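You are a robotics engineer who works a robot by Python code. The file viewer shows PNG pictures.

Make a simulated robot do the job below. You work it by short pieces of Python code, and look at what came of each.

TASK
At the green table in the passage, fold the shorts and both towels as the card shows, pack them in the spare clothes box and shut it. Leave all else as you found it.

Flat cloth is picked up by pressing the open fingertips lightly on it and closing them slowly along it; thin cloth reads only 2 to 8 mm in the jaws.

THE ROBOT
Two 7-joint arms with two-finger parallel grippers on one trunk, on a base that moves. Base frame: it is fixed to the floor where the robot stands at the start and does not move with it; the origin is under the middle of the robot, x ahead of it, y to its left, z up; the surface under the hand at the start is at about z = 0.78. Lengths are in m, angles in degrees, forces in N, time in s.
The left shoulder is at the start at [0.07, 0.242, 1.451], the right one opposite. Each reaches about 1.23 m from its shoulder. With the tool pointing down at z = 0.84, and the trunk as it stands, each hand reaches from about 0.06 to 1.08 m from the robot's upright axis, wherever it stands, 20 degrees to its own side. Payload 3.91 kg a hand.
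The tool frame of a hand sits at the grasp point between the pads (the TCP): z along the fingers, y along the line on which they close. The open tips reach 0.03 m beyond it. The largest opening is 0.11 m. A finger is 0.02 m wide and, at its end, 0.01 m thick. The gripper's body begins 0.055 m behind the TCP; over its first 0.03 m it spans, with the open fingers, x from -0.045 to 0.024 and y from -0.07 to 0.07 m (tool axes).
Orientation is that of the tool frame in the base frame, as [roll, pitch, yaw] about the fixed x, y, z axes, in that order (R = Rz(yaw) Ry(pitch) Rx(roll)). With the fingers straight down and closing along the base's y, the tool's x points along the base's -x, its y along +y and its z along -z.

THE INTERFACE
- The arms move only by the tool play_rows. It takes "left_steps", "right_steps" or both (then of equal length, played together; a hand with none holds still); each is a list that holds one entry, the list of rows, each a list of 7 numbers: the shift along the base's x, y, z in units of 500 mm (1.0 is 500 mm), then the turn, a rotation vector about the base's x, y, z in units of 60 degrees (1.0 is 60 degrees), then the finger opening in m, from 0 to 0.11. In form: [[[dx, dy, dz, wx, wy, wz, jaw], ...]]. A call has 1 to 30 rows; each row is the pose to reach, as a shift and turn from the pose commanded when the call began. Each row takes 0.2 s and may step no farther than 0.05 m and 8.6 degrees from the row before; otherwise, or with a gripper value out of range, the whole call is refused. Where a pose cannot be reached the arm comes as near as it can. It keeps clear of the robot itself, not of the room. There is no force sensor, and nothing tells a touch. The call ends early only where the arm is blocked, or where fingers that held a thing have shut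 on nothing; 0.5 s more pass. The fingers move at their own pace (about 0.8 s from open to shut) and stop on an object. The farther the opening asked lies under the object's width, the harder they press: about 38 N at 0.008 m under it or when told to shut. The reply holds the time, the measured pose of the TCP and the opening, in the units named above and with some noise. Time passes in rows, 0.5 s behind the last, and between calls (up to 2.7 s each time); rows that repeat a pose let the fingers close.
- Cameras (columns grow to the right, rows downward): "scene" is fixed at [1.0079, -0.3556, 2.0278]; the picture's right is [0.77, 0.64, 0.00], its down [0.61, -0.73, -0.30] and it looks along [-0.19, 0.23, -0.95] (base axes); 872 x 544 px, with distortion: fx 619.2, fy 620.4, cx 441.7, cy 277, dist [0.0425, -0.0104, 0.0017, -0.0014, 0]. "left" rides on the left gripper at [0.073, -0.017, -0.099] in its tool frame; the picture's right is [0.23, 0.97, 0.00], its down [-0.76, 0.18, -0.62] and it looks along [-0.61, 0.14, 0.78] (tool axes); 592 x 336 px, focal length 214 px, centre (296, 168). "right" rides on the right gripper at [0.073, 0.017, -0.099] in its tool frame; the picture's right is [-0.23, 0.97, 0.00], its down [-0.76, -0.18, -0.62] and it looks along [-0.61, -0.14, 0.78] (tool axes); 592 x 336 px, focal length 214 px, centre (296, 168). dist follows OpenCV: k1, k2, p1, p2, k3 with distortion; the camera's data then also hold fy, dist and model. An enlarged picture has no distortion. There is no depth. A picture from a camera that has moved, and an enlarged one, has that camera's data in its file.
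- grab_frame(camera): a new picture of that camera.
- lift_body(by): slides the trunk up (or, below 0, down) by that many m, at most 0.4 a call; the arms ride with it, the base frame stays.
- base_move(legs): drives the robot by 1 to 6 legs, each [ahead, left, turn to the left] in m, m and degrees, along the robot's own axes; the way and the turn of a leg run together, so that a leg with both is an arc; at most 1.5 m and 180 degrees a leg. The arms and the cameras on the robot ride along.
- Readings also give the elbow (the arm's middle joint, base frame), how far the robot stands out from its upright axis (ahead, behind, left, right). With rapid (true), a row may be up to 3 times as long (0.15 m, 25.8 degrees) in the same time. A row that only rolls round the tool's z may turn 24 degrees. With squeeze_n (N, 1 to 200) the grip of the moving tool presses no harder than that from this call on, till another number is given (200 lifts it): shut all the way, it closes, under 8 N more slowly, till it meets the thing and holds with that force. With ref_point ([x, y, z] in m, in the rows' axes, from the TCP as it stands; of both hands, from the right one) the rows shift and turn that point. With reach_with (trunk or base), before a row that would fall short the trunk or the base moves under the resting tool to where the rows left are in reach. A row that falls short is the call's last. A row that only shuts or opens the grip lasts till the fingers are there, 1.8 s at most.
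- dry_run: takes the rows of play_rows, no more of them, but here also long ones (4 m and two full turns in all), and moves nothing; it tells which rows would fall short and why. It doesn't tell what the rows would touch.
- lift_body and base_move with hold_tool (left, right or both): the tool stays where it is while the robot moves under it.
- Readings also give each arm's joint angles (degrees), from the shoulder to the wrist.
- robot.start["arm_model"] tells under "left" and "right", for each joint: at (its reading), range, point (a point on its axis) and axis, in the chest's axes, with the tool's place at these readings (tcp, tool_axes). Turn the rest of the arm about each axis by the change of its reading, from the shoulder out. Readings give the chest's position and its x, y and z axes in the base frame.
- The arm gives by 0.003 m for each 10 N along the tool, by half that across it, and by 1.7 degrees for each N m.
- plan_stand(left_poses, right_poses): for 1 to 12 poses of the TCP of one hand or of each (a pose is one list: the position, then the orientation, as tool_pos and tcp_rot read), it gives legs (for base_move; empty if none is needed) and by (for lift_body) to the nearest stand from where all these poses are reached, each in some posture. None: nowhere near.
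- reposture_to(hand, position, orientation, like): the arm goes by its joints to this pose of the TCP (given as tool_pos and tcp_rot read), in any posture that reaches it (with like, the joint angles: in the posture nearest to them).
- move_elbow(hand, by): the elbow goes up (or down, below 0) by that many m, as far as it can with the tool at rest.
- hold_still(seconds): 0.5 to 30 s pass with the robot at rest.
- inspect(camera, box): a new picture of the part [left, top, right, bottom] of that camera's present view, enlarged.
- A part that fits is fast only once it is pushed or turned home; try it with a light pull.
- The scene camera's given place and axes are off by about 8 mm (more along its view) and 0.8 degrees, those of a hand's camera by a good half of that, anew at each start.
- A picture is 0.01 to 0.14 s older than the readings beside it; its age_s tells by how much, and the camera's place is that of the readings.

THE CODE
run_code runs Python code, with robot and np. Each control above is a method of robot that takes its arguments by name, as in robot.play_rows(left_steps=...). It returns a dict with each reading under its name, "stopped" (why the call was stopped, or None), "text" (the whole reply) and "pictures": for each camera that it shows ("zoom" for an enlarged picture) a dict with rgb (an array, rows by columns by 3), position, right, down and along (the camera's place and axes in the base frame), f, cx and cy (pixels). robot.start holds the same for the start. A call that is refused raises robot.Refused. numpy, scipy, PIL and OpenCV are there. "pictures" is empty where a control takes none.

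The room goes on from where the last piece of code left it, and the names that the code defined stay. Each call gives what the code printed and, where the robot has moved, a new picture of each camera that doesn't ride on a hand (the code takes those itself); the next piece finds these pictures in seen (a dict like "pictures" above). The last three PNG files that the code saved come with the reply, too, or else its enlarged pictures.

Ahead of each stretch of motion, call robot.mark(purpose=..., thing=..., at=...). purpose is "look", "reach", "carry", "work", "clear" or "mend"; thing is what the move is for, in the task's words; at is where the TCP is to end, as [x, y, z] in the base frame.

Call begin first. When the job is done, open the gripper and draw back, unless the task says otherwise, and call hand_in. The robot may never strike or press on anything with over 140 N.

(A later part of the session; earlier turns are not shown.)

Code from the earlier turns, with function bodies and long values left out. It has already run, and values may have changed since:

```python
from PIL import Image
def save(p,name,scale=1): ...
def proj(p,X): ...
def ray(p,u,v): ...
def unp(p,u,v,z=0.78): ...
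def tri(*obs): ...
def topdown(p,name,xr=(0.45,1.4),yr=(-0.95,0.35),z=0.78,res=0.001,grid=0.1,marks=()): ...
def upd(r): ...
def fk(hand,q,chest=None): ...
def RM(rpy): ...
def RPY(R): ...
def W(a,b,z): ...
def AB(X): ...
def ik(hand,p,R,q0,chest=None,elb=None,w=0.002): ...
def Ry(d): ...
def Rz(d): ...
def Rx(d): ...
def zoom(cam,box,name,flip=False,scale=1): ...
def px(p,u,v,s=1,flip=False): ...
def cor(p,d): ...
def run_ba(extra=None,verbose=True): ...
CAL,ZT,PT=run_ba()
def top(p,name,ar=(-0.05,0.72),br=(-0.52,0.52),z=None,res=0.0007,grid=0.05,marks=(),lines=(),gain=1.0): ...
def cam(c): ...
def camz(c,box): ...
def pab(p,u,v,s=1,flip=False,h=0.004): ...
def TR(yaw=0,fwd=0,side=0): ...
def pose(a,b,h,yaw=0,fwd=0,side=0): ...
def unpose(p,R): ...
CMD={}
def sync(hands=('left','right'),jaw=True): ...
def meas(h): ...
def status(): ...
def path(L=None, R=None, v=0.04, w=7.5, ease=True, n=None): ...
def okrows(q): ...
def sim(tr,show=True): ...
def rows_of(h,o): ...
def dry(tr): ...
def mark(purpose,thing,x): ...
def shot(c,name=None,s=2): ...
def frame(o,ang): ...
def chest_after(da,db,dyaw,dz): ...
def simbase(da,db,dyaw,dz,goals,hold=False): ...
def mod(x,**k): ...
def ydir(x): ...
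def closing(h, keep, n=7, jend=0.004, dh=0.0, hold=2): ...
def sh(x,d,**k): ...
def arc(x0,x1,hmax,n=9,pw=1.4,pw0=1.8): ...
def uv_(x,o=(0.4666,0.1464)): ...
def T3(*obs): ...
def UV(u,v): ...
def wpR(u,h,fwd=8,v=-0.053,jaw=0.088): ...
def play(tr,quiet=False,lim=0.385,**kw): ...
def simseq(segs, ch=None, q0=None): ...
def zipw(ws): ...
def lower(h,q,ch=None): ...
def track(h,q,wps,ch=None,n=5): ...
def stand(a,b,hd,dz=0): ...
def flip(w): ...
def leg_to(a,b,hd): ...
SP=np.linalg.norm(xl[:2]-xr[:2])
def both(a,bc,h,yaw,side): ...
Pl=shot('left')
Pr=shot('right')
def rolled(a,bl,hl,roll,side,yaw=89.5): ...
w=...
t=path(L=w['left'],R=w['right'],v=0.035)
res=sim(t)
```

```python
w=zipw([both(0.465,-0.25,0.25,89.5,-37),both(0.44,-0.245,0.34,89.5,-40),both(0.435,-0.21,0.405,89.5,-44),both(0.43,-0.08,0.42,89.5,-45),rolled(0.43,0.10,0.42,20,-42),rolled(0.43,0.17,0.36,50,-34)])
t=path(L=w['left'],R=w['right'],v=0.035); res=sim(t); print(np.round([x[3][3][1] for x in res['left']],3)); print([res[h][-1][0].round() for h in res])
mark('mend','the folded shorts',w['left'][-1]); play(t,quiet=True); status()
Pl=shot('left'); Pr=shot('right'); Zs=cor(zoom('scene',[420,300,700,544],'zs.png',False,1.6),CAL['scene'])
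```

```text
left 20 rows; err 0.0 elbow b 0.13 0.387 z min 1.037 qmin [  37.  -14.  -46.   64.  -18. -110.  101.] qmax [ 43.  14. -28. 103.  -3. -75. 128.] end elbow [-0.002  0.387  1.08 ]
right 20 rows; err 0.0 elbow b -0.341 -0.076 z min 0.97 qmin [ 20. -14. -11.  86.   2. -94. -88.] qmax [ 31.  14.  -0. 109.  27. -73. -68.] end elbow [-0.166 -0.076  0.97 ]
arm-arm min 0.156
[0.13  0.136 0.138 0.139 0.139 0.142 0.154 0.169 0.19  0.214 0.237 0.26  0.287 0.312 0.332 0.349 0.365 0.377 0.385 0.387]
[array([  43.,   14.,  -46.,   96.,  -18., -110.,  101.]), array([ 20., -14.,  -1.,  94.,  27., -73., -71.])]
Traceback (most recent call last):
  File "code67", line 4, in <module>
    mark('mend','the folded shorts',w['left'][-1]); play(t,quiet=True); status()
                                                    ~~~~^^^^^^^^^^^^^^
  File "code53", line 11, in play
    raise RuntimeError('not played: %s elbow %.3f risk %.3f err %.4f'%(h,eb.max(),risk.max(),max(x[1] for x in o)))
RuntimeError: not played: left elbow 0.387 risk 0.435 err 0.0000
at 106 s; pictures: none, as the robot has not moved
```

```python
w=zipw([both(0.465,-0.25,0.25,89.5,-37),both(0.44,-0.245,0.34,89.5,-40),both(0.435,-0.21,0.405,89.5,-44),both(0.43,-0.08,0.42,89.5,-45),rolled(0.43,0.08,0.42,12,-45)])
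t=path(L=w['left'],R=w['right'],v=0.035); play(t)
r=upd(robot.move_elbow(hand='left',by=-0.1)); status()
w=zipw([rolled(0.43,0.15,0.39,33,-43),rolled(0.43,0.17,0.35,50,-40)])
t=path(L=w['left'],R=w['right'],v=0.03); play(t)
Pl=shot('left'); Pr=shot('right'); Zs=cor(zoom('scene',[420,300,700,544],'zs.png',False,1.6),CAL['scene'])
```

```text
left 15 rows; err 0.0 elbow b 0.129 0.309 z min 1.036 qmin [ 37. -14. -35.  64.  -9. -98. 113.] qmax [ 41.   5. -28. 104.  -3. -75. 128.] end elbow [-0.027  0.309  1.042]
right 15 rows; err 0.0 elbow b -0.341 -0.188 z min 0.99 qmin [ 26.  -1. -11.  86.   2. -95. -88.] qmax [ 31.  14.  -0. 109.  14. -78. -71.] end elbow [-0.094 -0.188  0.99 ]
arm-arm min 0.156
left tip [0.4288 0.0811 0.421 ] ang [ 89.4   8.9 -44.9] jaw 0.0077 err mm [-1.2  1.1  1. ] elbow [-0.031  0.315  1.046] q [ 38   6 -30 105  -4 -98 114]
right tip [ 0.4281 -0.071   0.3886] ang [ 89.6  12.1 -45.3] jaw 0.0102 err mm [-0.6 -0.5  0.6] elbow [-0.101 -0.189  0.991] q [ 28  -1 -10 109   4 -89 -71]
t 110.3 stopped None out [0.9, 0.27, 0.36, 0.31] trunk [-0.896, 0.044]
left tip [0.4289 0.0794 0.421 ] ang [ 89.7   9.1 -44.9] jaw 0.0077 err mm [-1.1 -0.6  1. ] elbow [-0.062  0.23   1.021] q [ 34  -4 -22 105 -14 -97 102]
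right tip [ 0.4276 -0.0728  0.389 ] ang [ 89.6  12.2 -45.3] jaw 0.0102 err mm [-1.  -2.3  1. ] elbow [-0.101 -0.189  0.991] q [ 28  -1 -10 109   4 -90 -71]
t 111.9 stopped None out [0.9, 0.27, 0.31, 0.31] trunk [-0.896, 0.044]
left 8 rows; err 0.0 elbow b 0.243 0.34 z min 1.02 qmin [  34.   -3.  -36.   98.  -30. -100.   92.] qmax [ 35.   9. -22. 104. -14. -96. 101.] end elbow [-0.054  0.34   1.024]
right 8 rows; err 0.0 elbow b -0.177 -0.081 z min 0.96 qmin [ 18. -13. -10.  94.   4. -88. -71.] qmax [ 28.  -2.  -3. 107.  26. -65. -67.] end elbow [-0.187 -0.081  0.96 ]
arm-arm min 0.157
left tip [0.4293 0.1713 0.3509] ang [ 89.7  46.9 -40. ] jaw 0.0075 err mm [-0.7  1.3  0.9] elbow [-0.062  0.338  1.024] q [  34    8  -35   99  -30 -100   91]
right tip [0.4283 0.0698 0.2329] ang [ 89.6  50.1 -40. ] jaw 0.0102 err mm [-0.8 -1.3  0.8] elbow [-0.187 -0.136  0.953] q [ 18  -7  -9  96  28 -62 -62]
t 114.9 stopped None out [0.9, 0.27, 0.39, 0.32] trunk [-0.896, 0.044]
at 118 s; pictures: scene, left.png, right.png, zs.png
```

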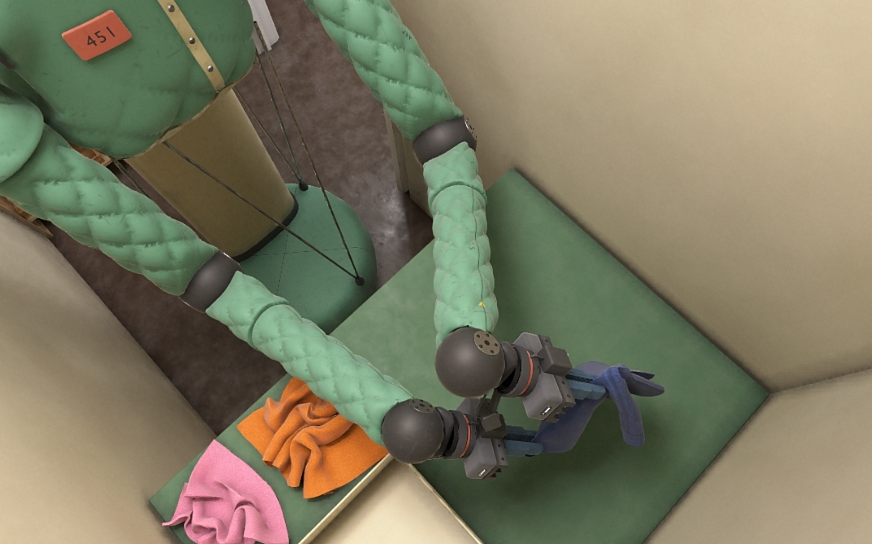

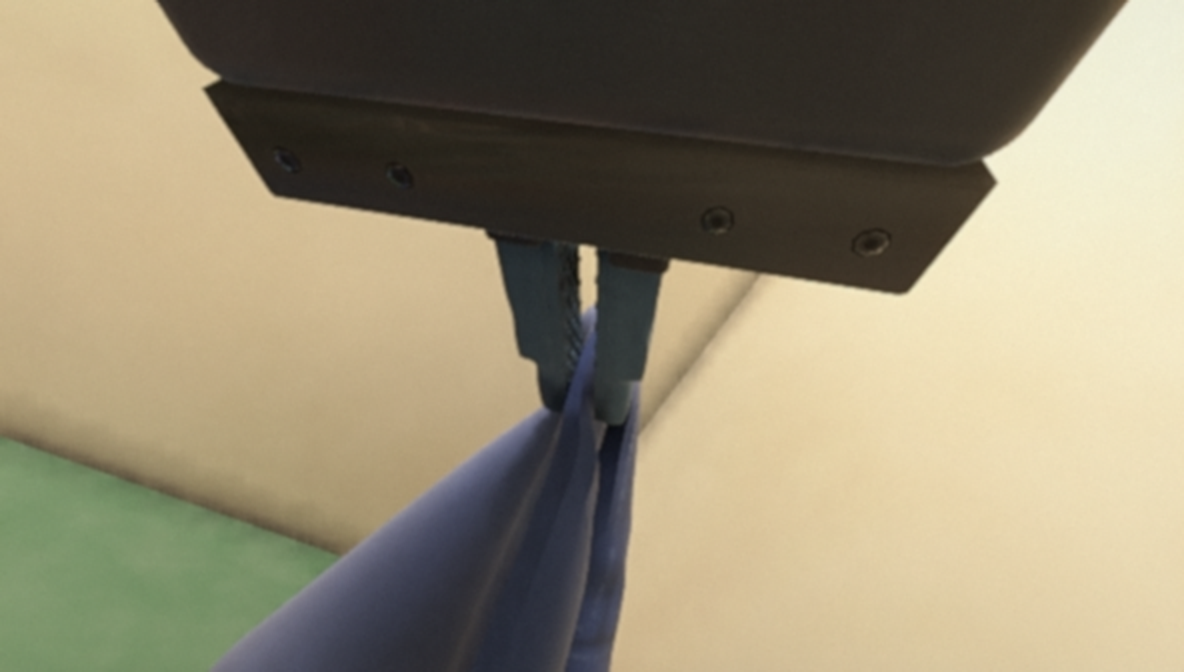

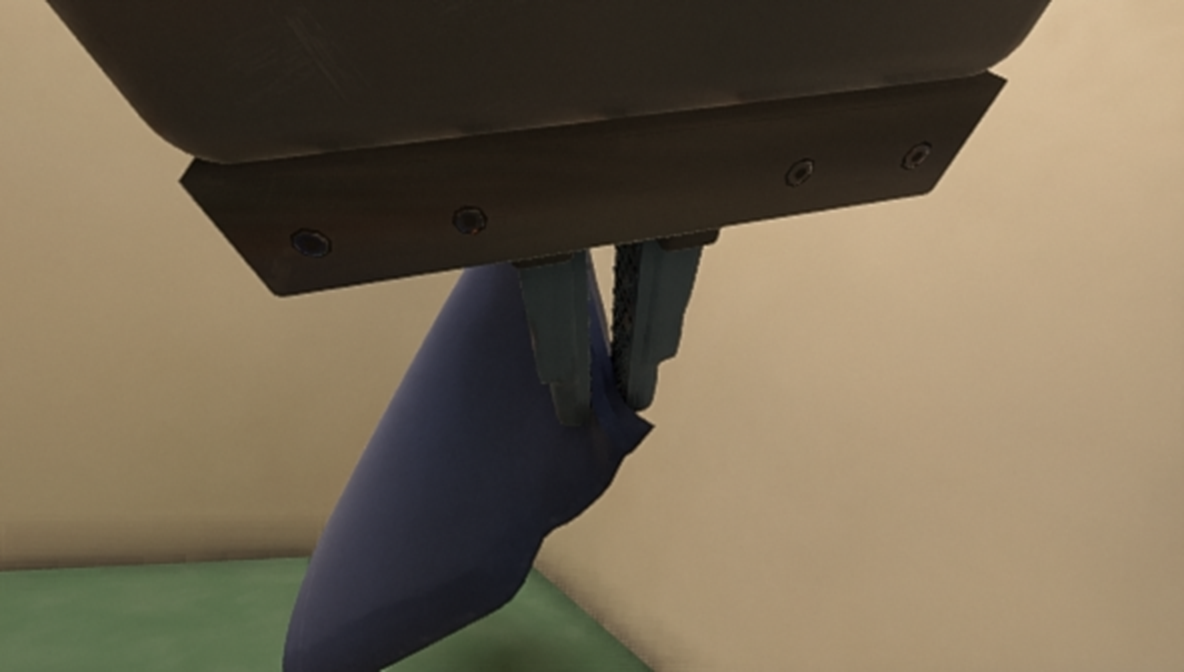

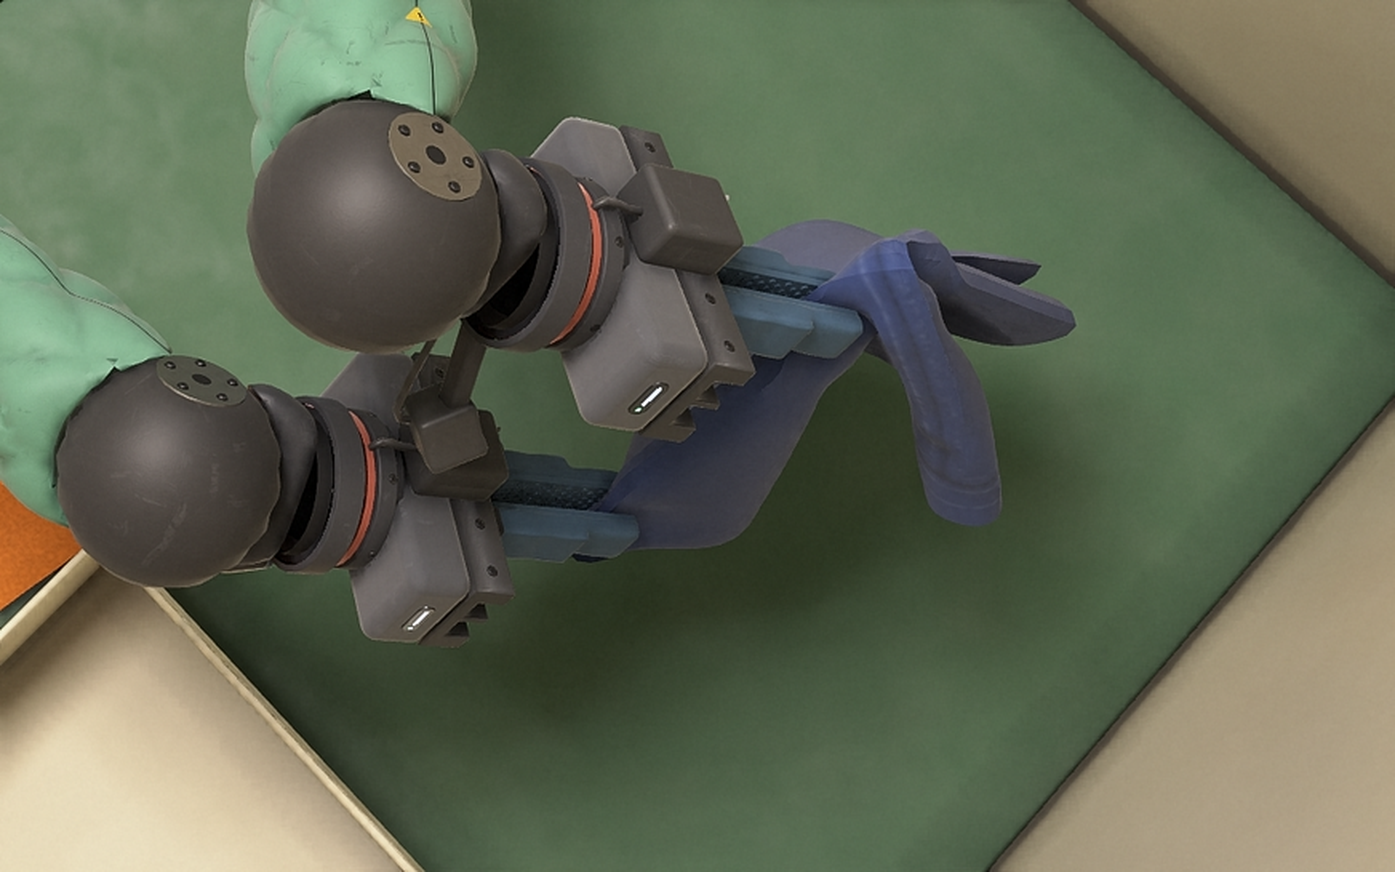

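```python
play(path(R=[mod(CMD['right'],side=-5,da=0.005)],v=0.03))
Pr=shot('right'); Zs=cor(zoom('scene',[420,300,700,544],'zs.png',False,1.6),CAL['scene'])
```

```text
right 6 rows; err 0.0 elbow b -0.174 -0.141 z min 0.958 qmin [ 20.  -6.  -9.  78.  31. -91. -68.] qmax [ 33.  -2.  -8.  93.  50. -65. -63.] end elbow [-0.062 -0.174  1.016]
left tip [0.4294 0.1709 0.3507] ang [ 89.7  46.9 -40. ] jaw 0.0075 err mm [-0.6  0.9  0.7] elbow [-0.063  0.338  1.023] q [  34    8  -35   99  -30 -101   91]
right tip [0.4337 0.0687 0.2326] ang [89.3 50.  -4.7] jaw 0.0104 err mm [-0.4 -2.4  0.5] elbow [-0.069 -0.182  1.014] q [ 32  -2  -9  79  50 -91 -67]
t 119.5 stopped None out [0.94, 0.27, 0.39, 0.31] trunk [-0.896, 0.044]
at 120 s; pictures: scene, right.png, zs.png
```

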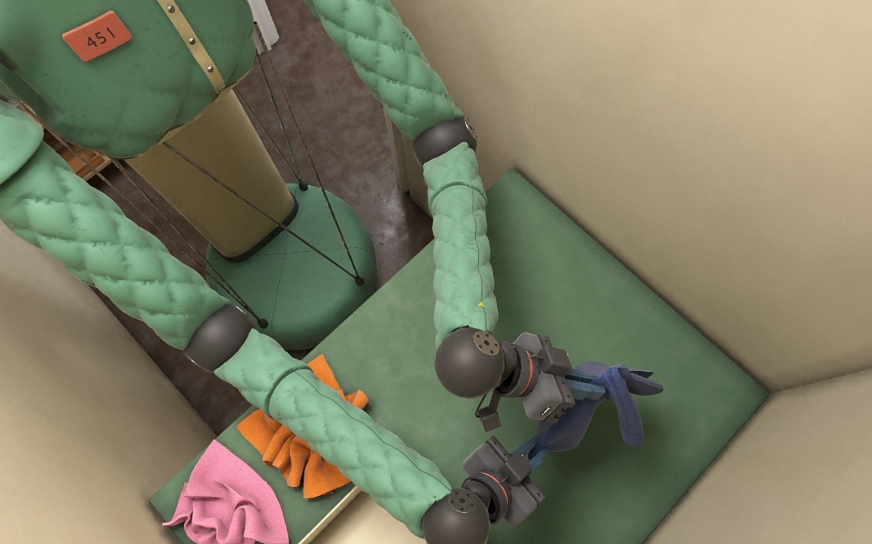

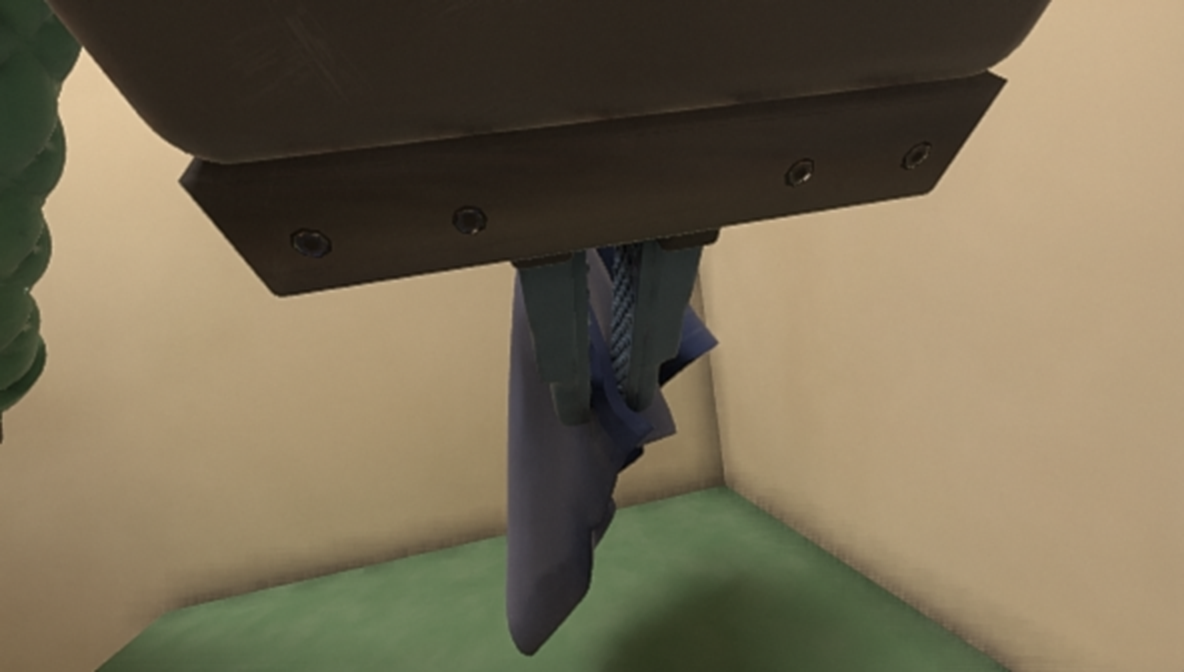

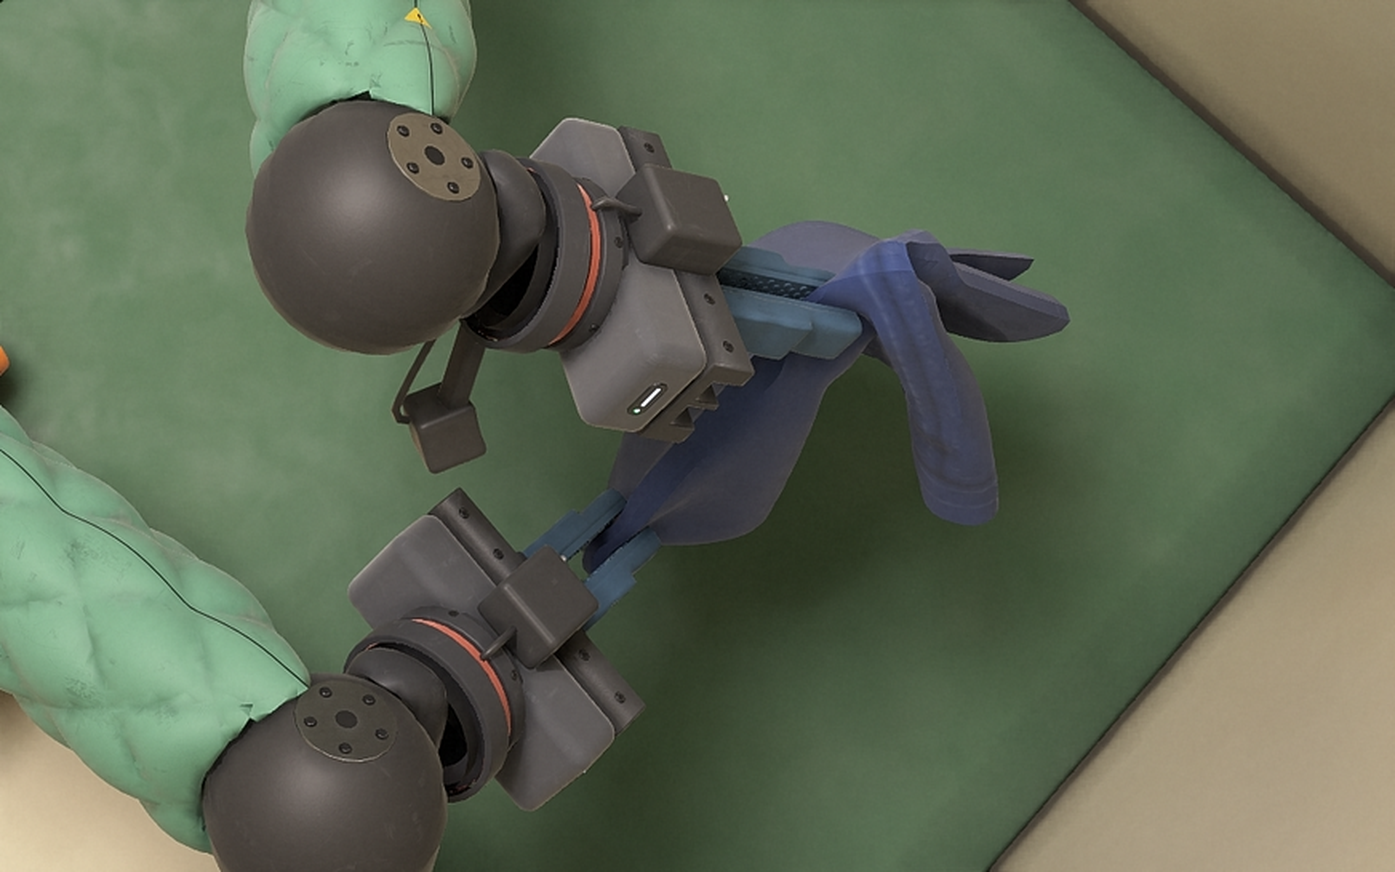

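```python
x=CMD['right'].copy()
play({'right':np.array([mod(x,jaw=0.03),mod(x,jaw=0.06),mod(x,jaw=0.09),mod(x,jaw=0.09)])})
Pl=shot('left'); Pr=shot('right'); Zs=cor(zoom('scene',[420,300,700,544],'zs.png',False,1.6),CAL['scene'])
```

```text
right 4 rows; err 0.0 elbow b -0.178 -0.178 z min 1.015 qmin [ 33.  -2.  -9.  78.  51. -91. -68.] qmax [ 33.  -2.  -9.  78.  51. -91. -68.] end elbow [-0.061 -0.178  1.015]
left tip [0.4292 0.1711 0.3511] ang [ 89.7  46.9 -40. ] jaw 0.0075 err mm [-0.8  1.1  1.1] elbow [-0.063  0.339  1.023] q [  34    8  -35   99  -30 -101   91]
right tip [0.4335 0.0695 0.2328] ang [89.2 50.2 -4.8] jaw 0.0903 err mm [-0.6 -1.6  0.7] elbow [-0.07  -0.181  1.014] q [ 32  -2  -9  79  51 -91 -67]
t 126.4 stopped None out [0.95, 0.27, 0.39, 0.31] trunk [-0.896, 0.044]
at 127 s; pictures: scene, left.png, right.png, zs.png
```

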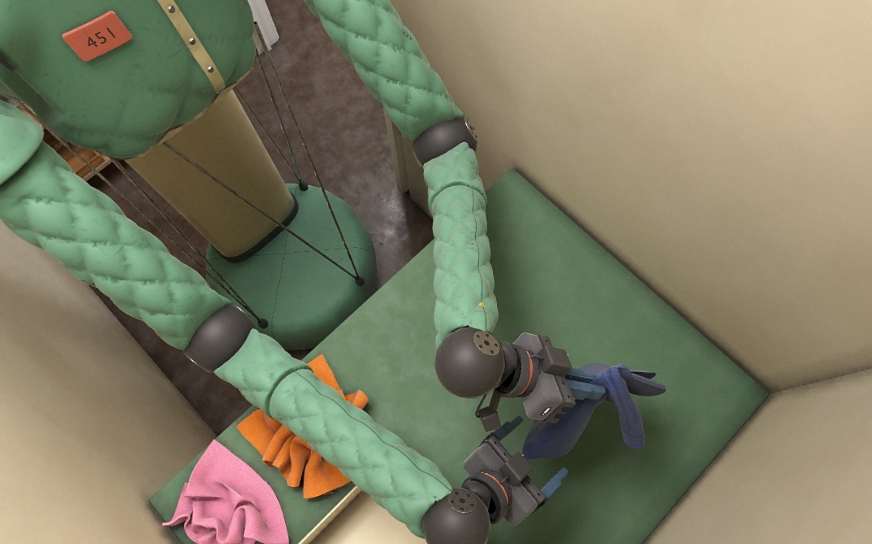

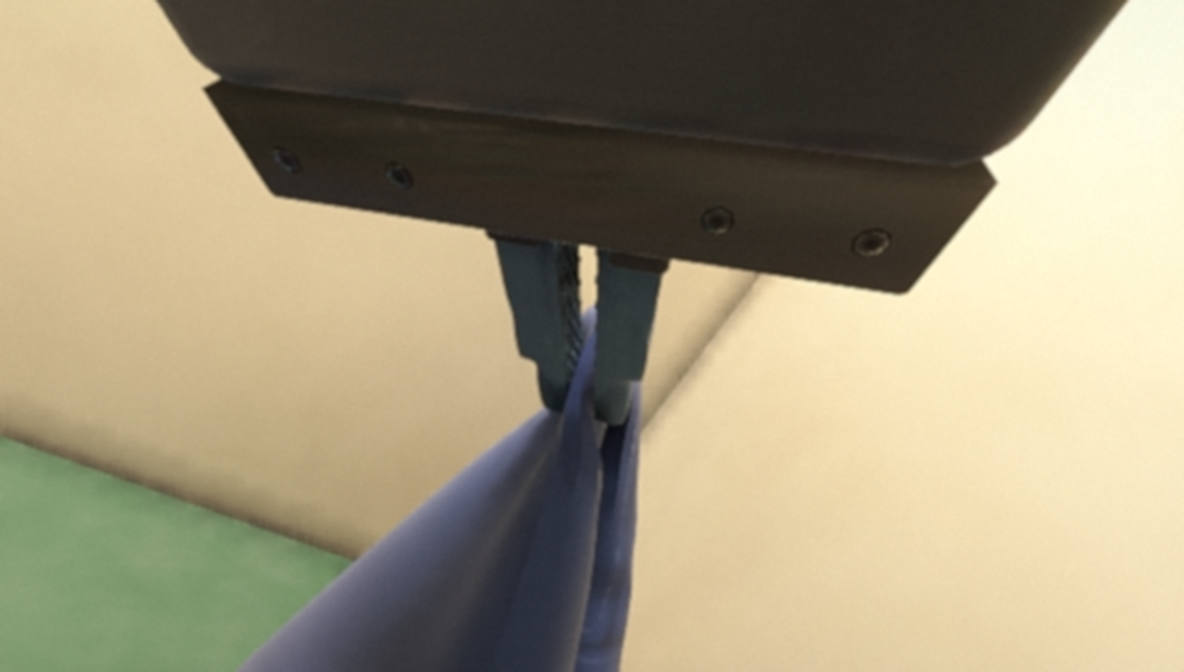

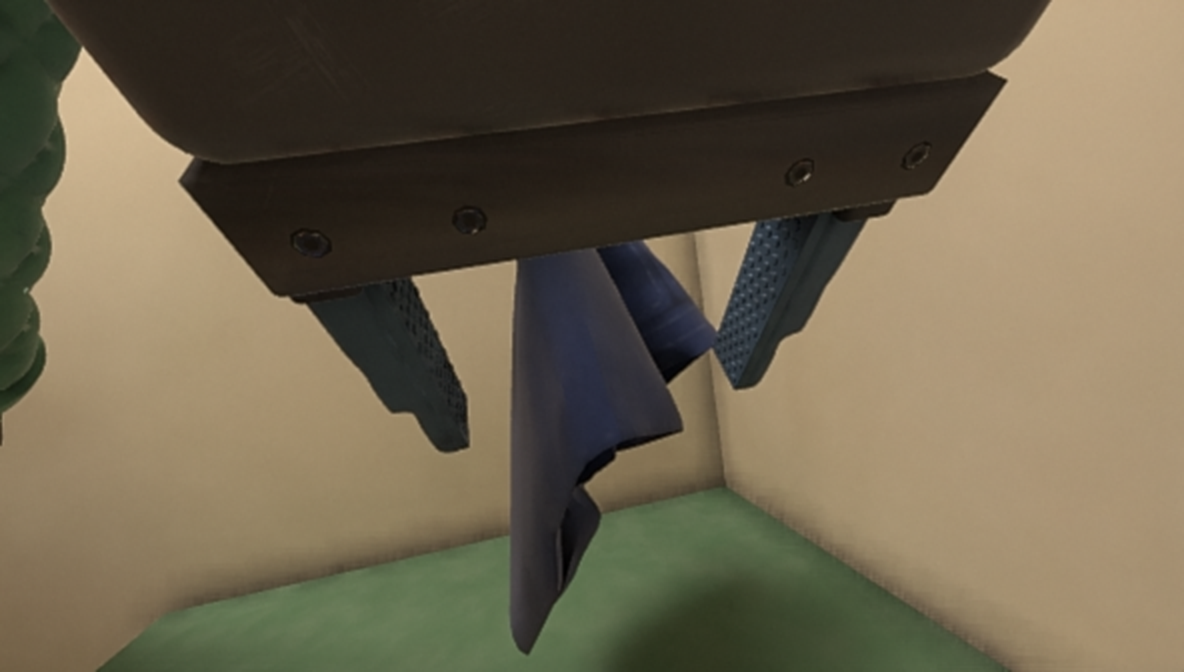

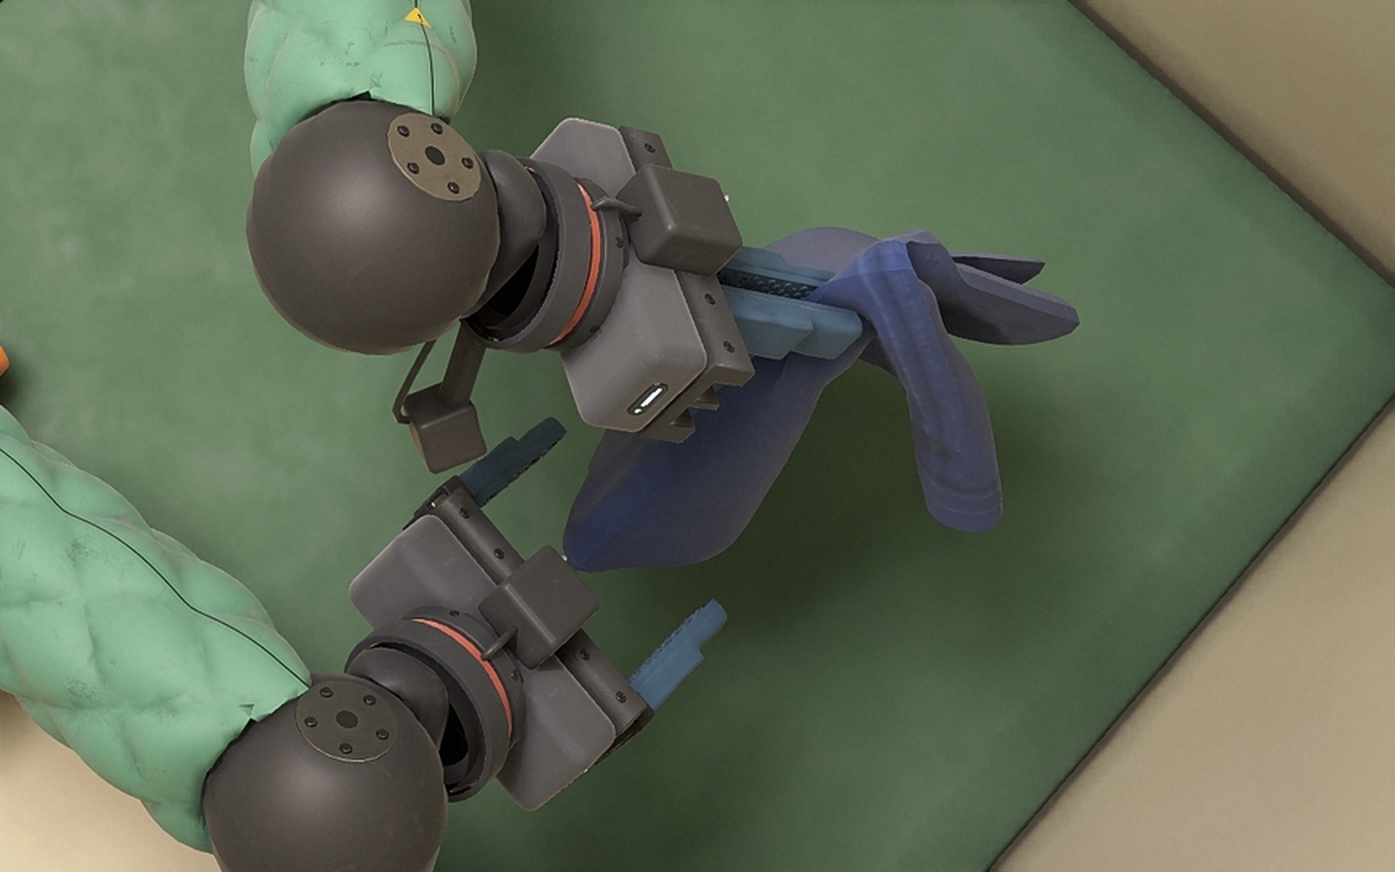

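```python
Zr=cor(zoom('right',[220,0,390,150],'zr.png',True,2),CAL['right'])
im=np.clip((Zr['rgb'][::-1,::-1]/255.)**0.6*300,0,255).astype(np.uint8); Image.fromarray(im).resize((1184,672),Image.LANCZOS).save('zr.png')
print(T3((Zs,575,562,1.6,0),(Pr,600,440,2,1)))
```

```text
(array([0.4255, 0.043 , 0.2238]), array([0.1, 0.1]))
at 127 s; pictures: zr.png
```

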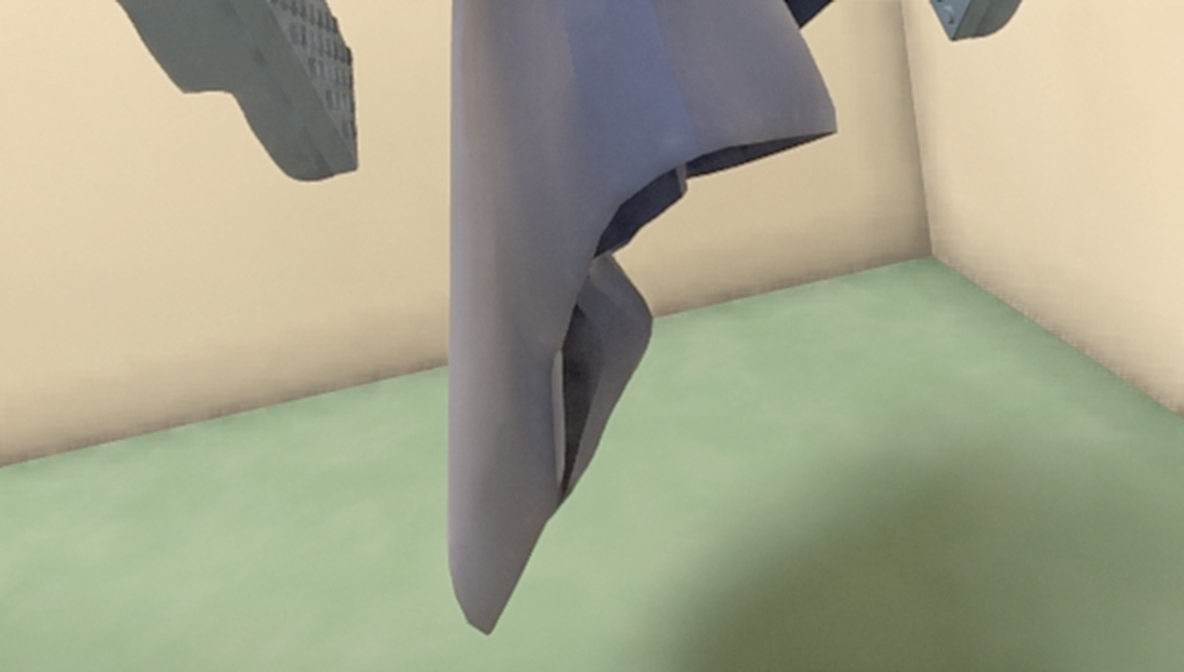

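```python
x=CMD['right'].copy(); s50,c50=np.sin(np.radians(50)),np.cos(np.radians(50))
y=mod(x,a=0.434,db=0.028*s50+0.004*c50,dh=-0.028*c50+0.004*s50)
o=np.array([(x+y)/2,y]+[mod(y,jaw=j) for j in (0.07,0.05,0.035,0.02,0.0,0.0)])
play({'right':o})
Pr=shot('right'); Zs=cor(zoom('scene',[420,300,700,544],'zs.png',False,1.6),CAL['scene'])
```

```text
right 8 rows; err 0.0 elbow b -0.171 -0.165 z min 1.015 qmin [ 33.  -3. -10.  76.  50. -90. -69.] qmax [ 33.  -3.  -9.  77.  50. -89. -68.] end elbow [-0.063 -0.165  1.015]
left tip [0.4291 0.1712 0.3511] ang [ 89.7  46.9 -40. ] jaw 0.0075 err mm [-0.9  1.2  1.1] elbow [-0.063  0.338  1.023] q [  34    8  -35   99  -30 -101   91]
right tip [0.4329 0.0932 0.2175] ang [89.2 49.9 -4.7] jaw 0.0071 err mm [-1.1 -1.9  0.3] elbow [-0.072 -0.17   1.013] q [ 32  -3 -10  78  50 -89 -68]
t 135.6 stopped None out [0.94, 0.27, 0.39, 0.31] trunk [-0.896, 0.044]
at 137 s; pictures: scene, right.png, zs.png
```

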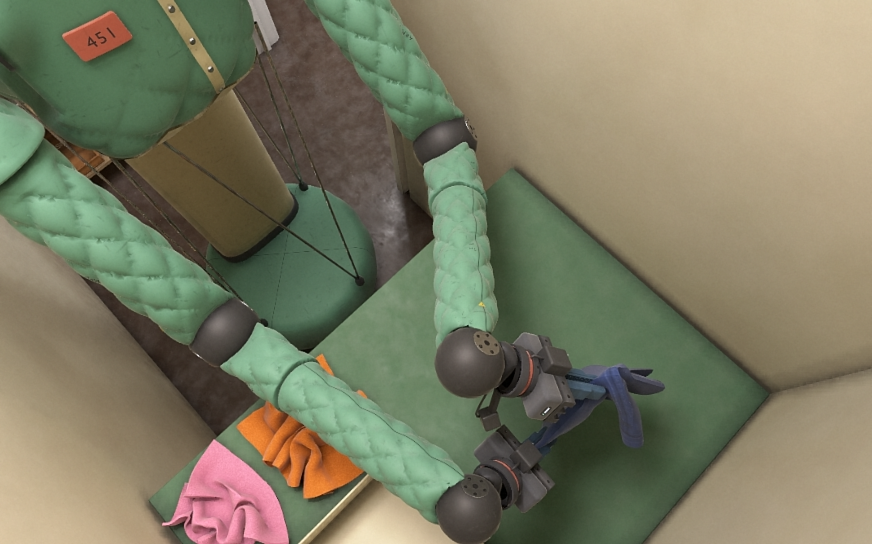

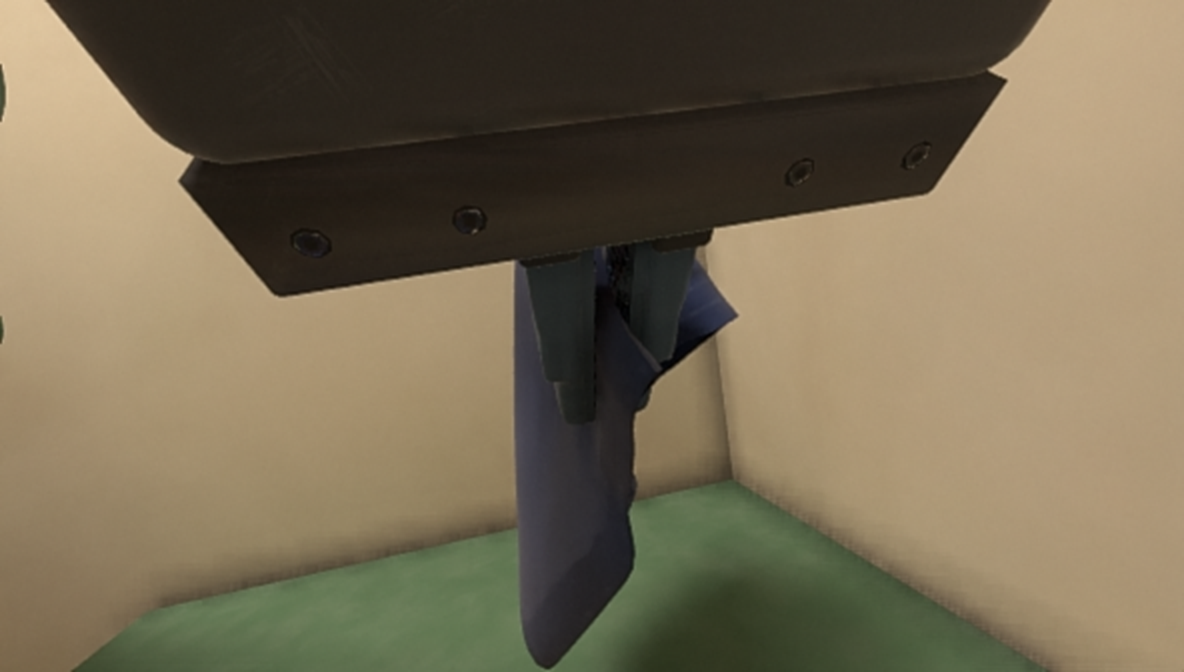

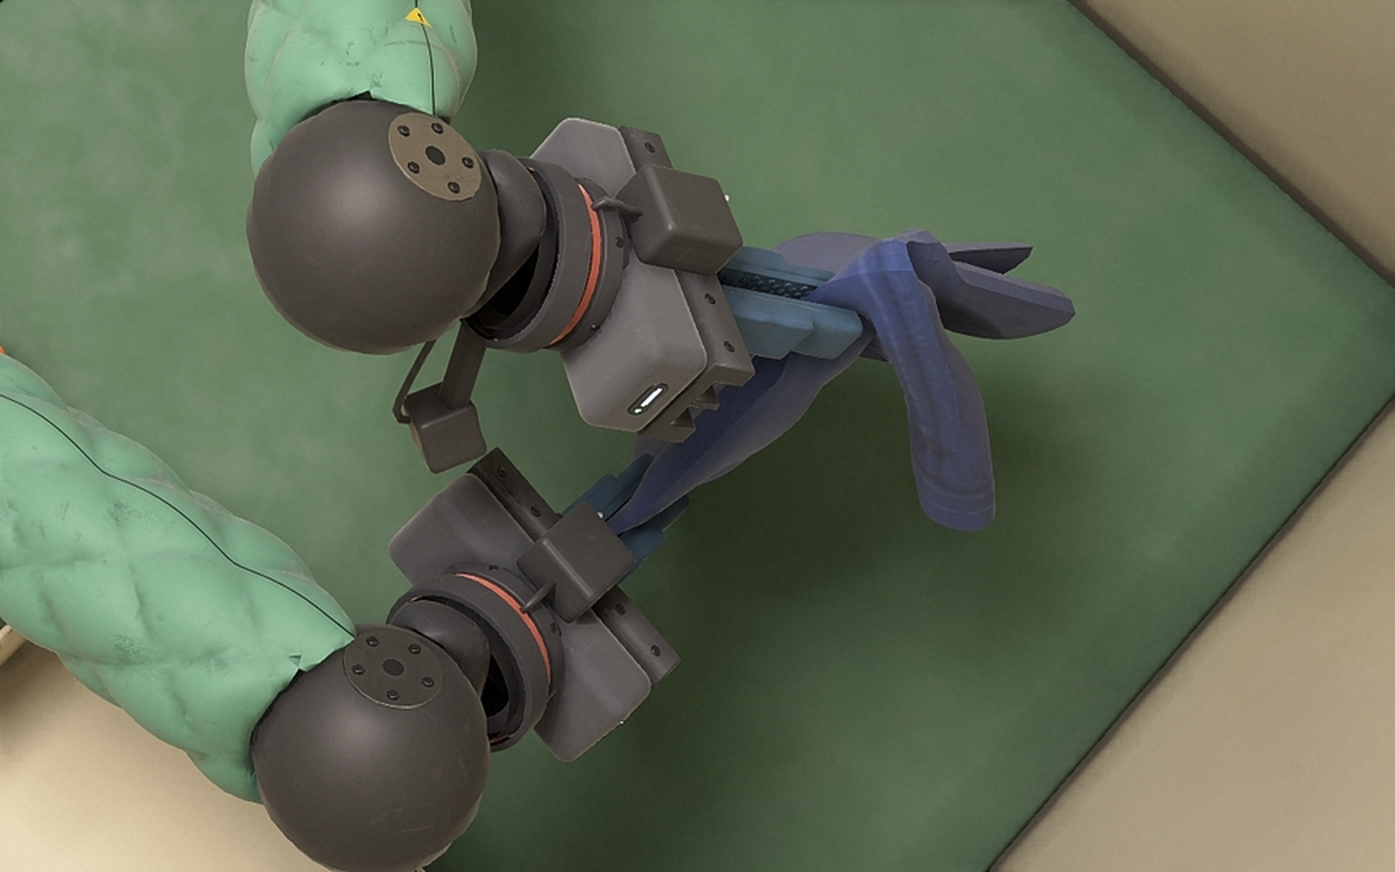

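```python
def rolled2(a,bl,hl,roll,sl,sr,phi=0,yaw=89.5):
    d=Rz(yaw)@Ry(-roll)@np.array([-0.1505,-0.028*np.sin(np.radians(phi)),-0.028*np.cos(np.radians(phi))])
    return [a,bl,hl,yaw,roll-3,sl,0],[a+d[0],bl+d[1],hl+d[2],yaw,roll,sr,0]
print(rolled2(0.43,0.17,0.35,50,-40,-5,10),CMD)
w=zipw([rolled2(0.43,0.15,0.365,30,-40,-20,10),rolled2(0.43,0.08,0.365,8,-40,-33,10),rolled2(0.43,0.02,0.36,0,-40,-36,10)])
t=path(L=w['left'],R=w['right'],v=0.03); dry(t); mark('carry','the folded shorts',[0.37,-0.325,0.02,90,0,0]); play(t)
Pl=shot('left'); Pr=shot('right'); Zs=cor(zoom('scene',[380,330,640,544],'zs.png',False,1.6),CAL['scene'])
```

```text
([0.43, 0.17, 0.35, 89.5, 47, -40, 0], [np.float64(0.43420209679493044), np.float64(0.0943442964465517), np.float64(0.21698568910692811), 89.5, 50, -5, 0]) {'left': array([  0.43,   0.17,   0.35,  89.5 ,  47.  , -40.  ,   0.  ]), 'right': array([ 0.434     ,  0.09508862,  0.21715934, 89.5       , 50.        , -5.        ,  0.        ])}
every row is in reach
left 10 rows; err 0.0 elbow b 0.177 0.333 z min 1.007 qmin [  30.  -10.  -34.   98.  -29. -100.   92.] qmax [ 34.   8. -18. 101. -10. -92. 108.] end elbow [-0.086  0.177  1.01 ]
right 10 rows; err 0.0 elbow b -0.343 -0.172 z min 1.008 qmin [ 32.  -2. -24.  79.  14. -93. -67.] qmax [ 33.  17. -11. 103.  47. -88. -59.] end elbow [-0.068 -0.343  1.033]
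arm-arm min 0.153
left tip [0.4293 0.018  0.3611] ang [ 89.4  -2.8 -40. ] jaw 0.0075 err mm [-0.7 -2.   1.1] elbow [-0.092  0.178  1.01 ] q [ 30 -10 -19 100 -10 -93 108]
right tip [ 0.4327 -0.1338  0.3324] ang [ 89.6   0.2 -35.8] jaw 0.0071 err mm [-0.9 -3.3 -0. ] elbow [-0.073 -0.348  1.033] q [ 33  17 -24 104  14 -94 -63]
t 140.4 stopped None out [0.9, 0.27, 0.32, 0.47] trunk [-0.896, 0.044]
at 141 s; pictures: scene, left.png, right.png, zs.png
```

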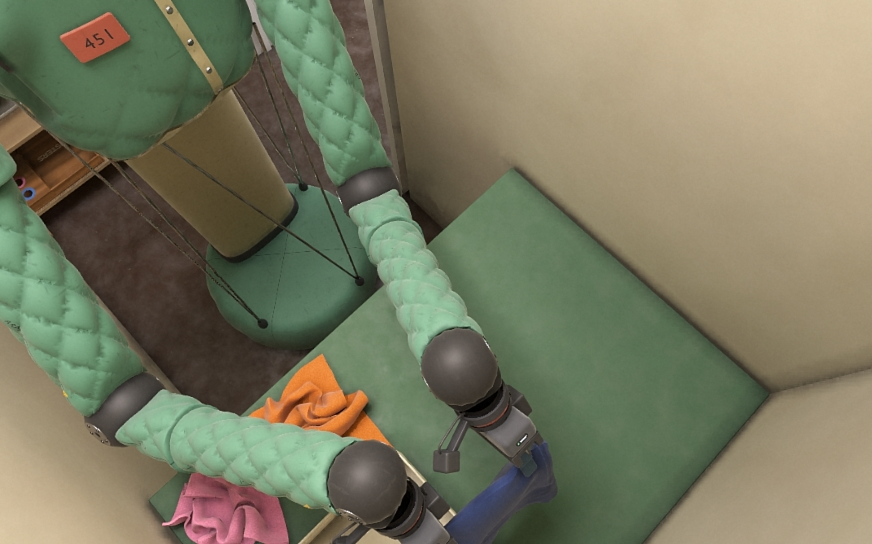

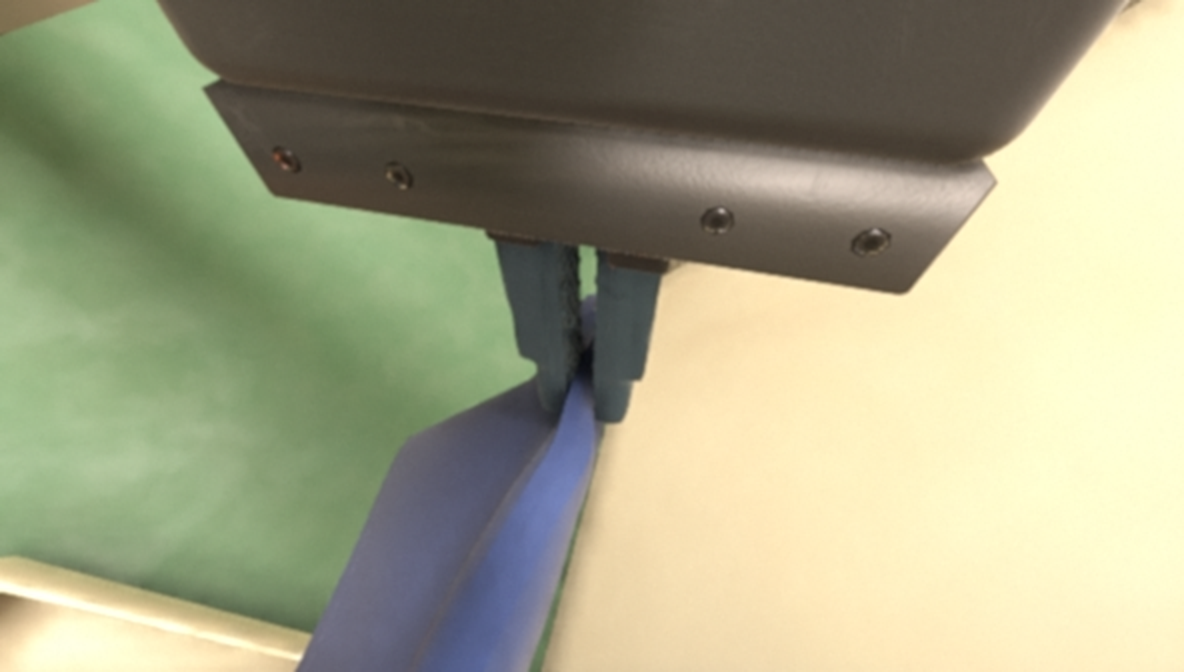

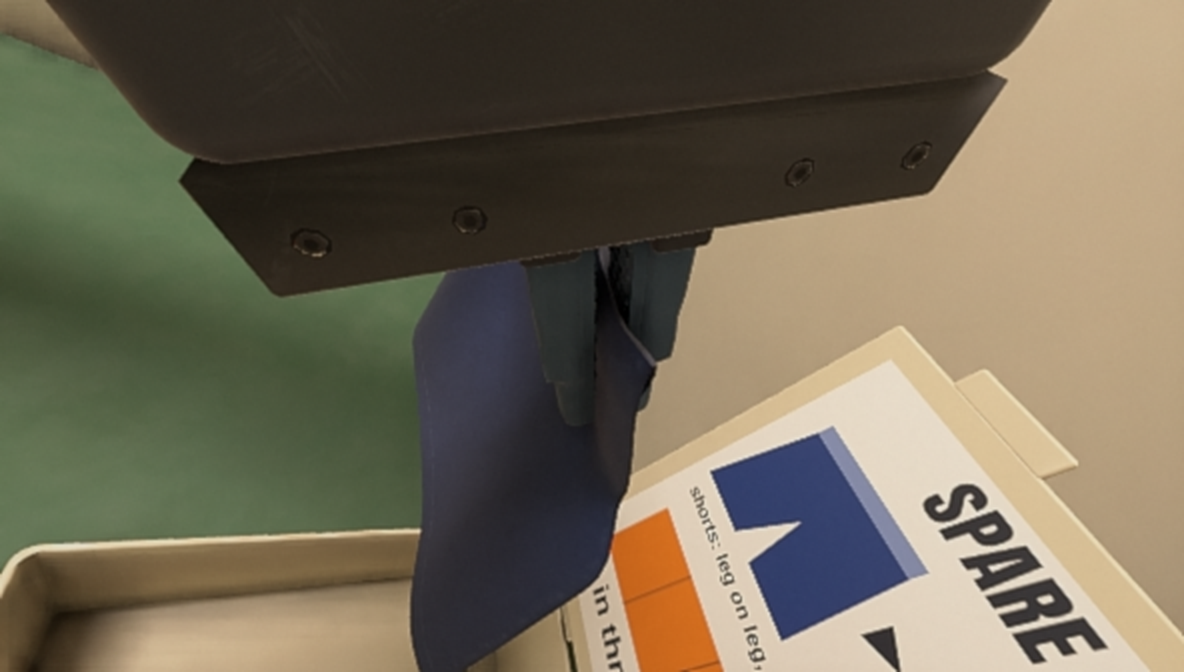

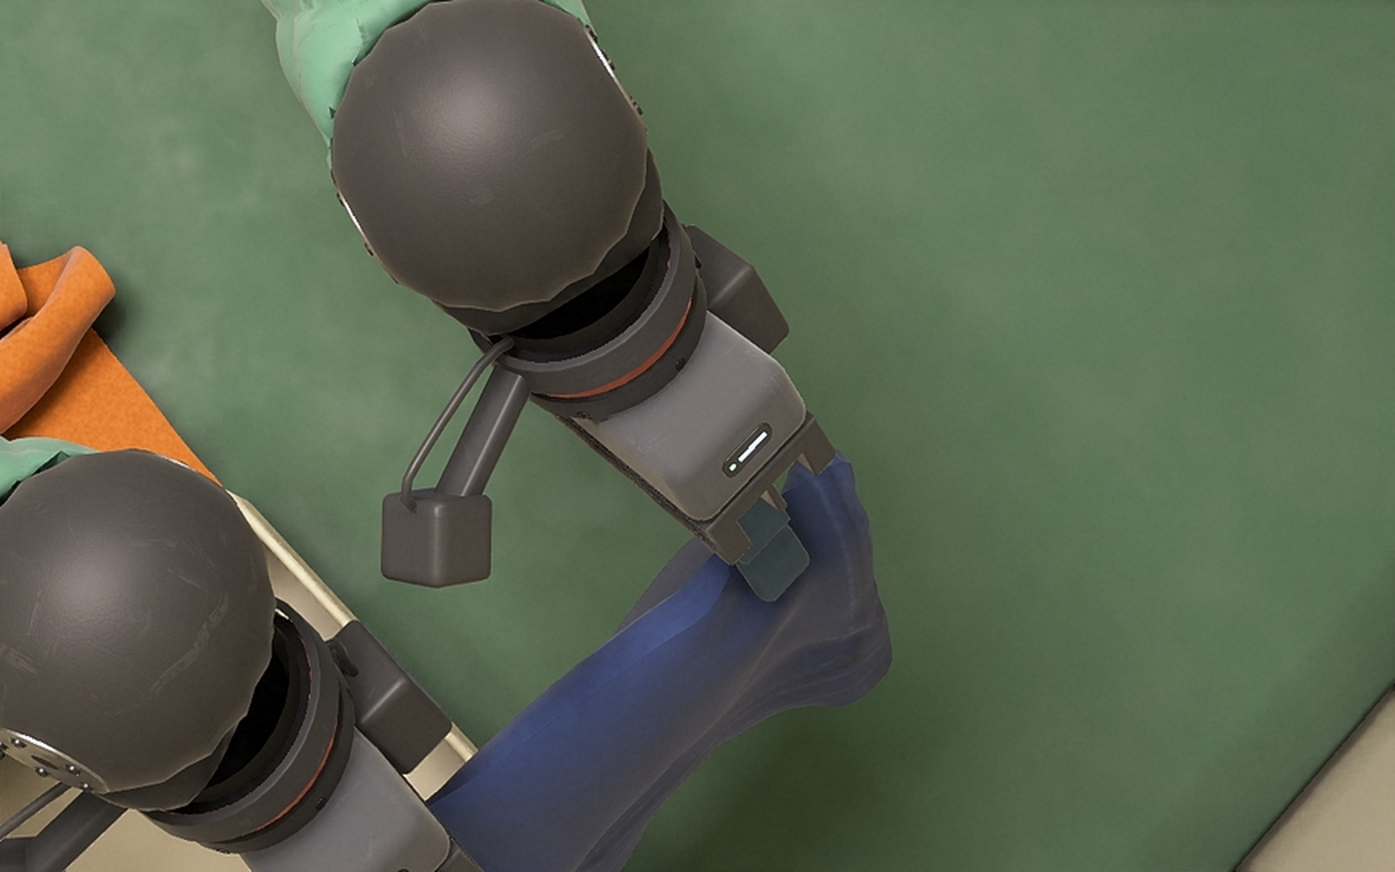

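```python
r=upd(robot.move_elbow(hand='right',by=-0.1))
w=zipw([rolled2(0.432,-0.09,0.355,0,-40,-36,10),rolled2(0.432,-0.165,0.335,0,-39,-36,10),rolled2(0.435,-0.173,0.29,0,-38,-35,10),rolled2(0.445,-0.173,0.26,0,-37,-34,10),rolled2(0.488,-0.173,0.228,0,-36,-32,10),rolled2(0.52,-0.173,0.21,0,-35,-30,10)])
t=path(L=w['left'],R=w['right'],v=0.027); play(t)
Pl=shot('left'); Pr=shot('right')
```

```text
left 15 rows; err 0.0 elbow b 0.08 0.171 z min 1.012 qmin [ 31. -20. -27.  60. -18. -92. 109.] qmax [ 40. -10. -19.  98. -10. -72. 121.] end elbow [-0.035  0.083  1.086]
right 15 rows; err 0.0 elbow b -0.337 -0.245 z min 0.988 qmin [ 25.   5. -11.  77.   3. -95. -89.] qmax [ 32.  14.  -0. 103.  14. -79. -78.] end elbow [-0.07  -0.318  1.023]
arm-arm min 0.154
left tip [ 0.5198 -0.1739  0.2103] ang [ 89.6  -3.  -35.1] jaw 0.0073 err mm [-0.2 -0.9  0.3] elbow [-0.021  0.122  1.085] q [ 42 -15 -32  63  -7 -74 127]
right tip [ 0.524  -0.3253  0.1828] ang [ 89.3   0.2 -30. ] jaw 0.0071 err mm [ 0.4 -1.7  0.4] elbow [-0.078 -0.321  1.021] q [ 32  12  -3  79  12 -80 -88]
t 146.4 stopped None out [0.99, 0.27, 0.32, 0.46] trunk [-0.896, 0.044]
at 147 s; pictures: scene, left.png, right.png
```

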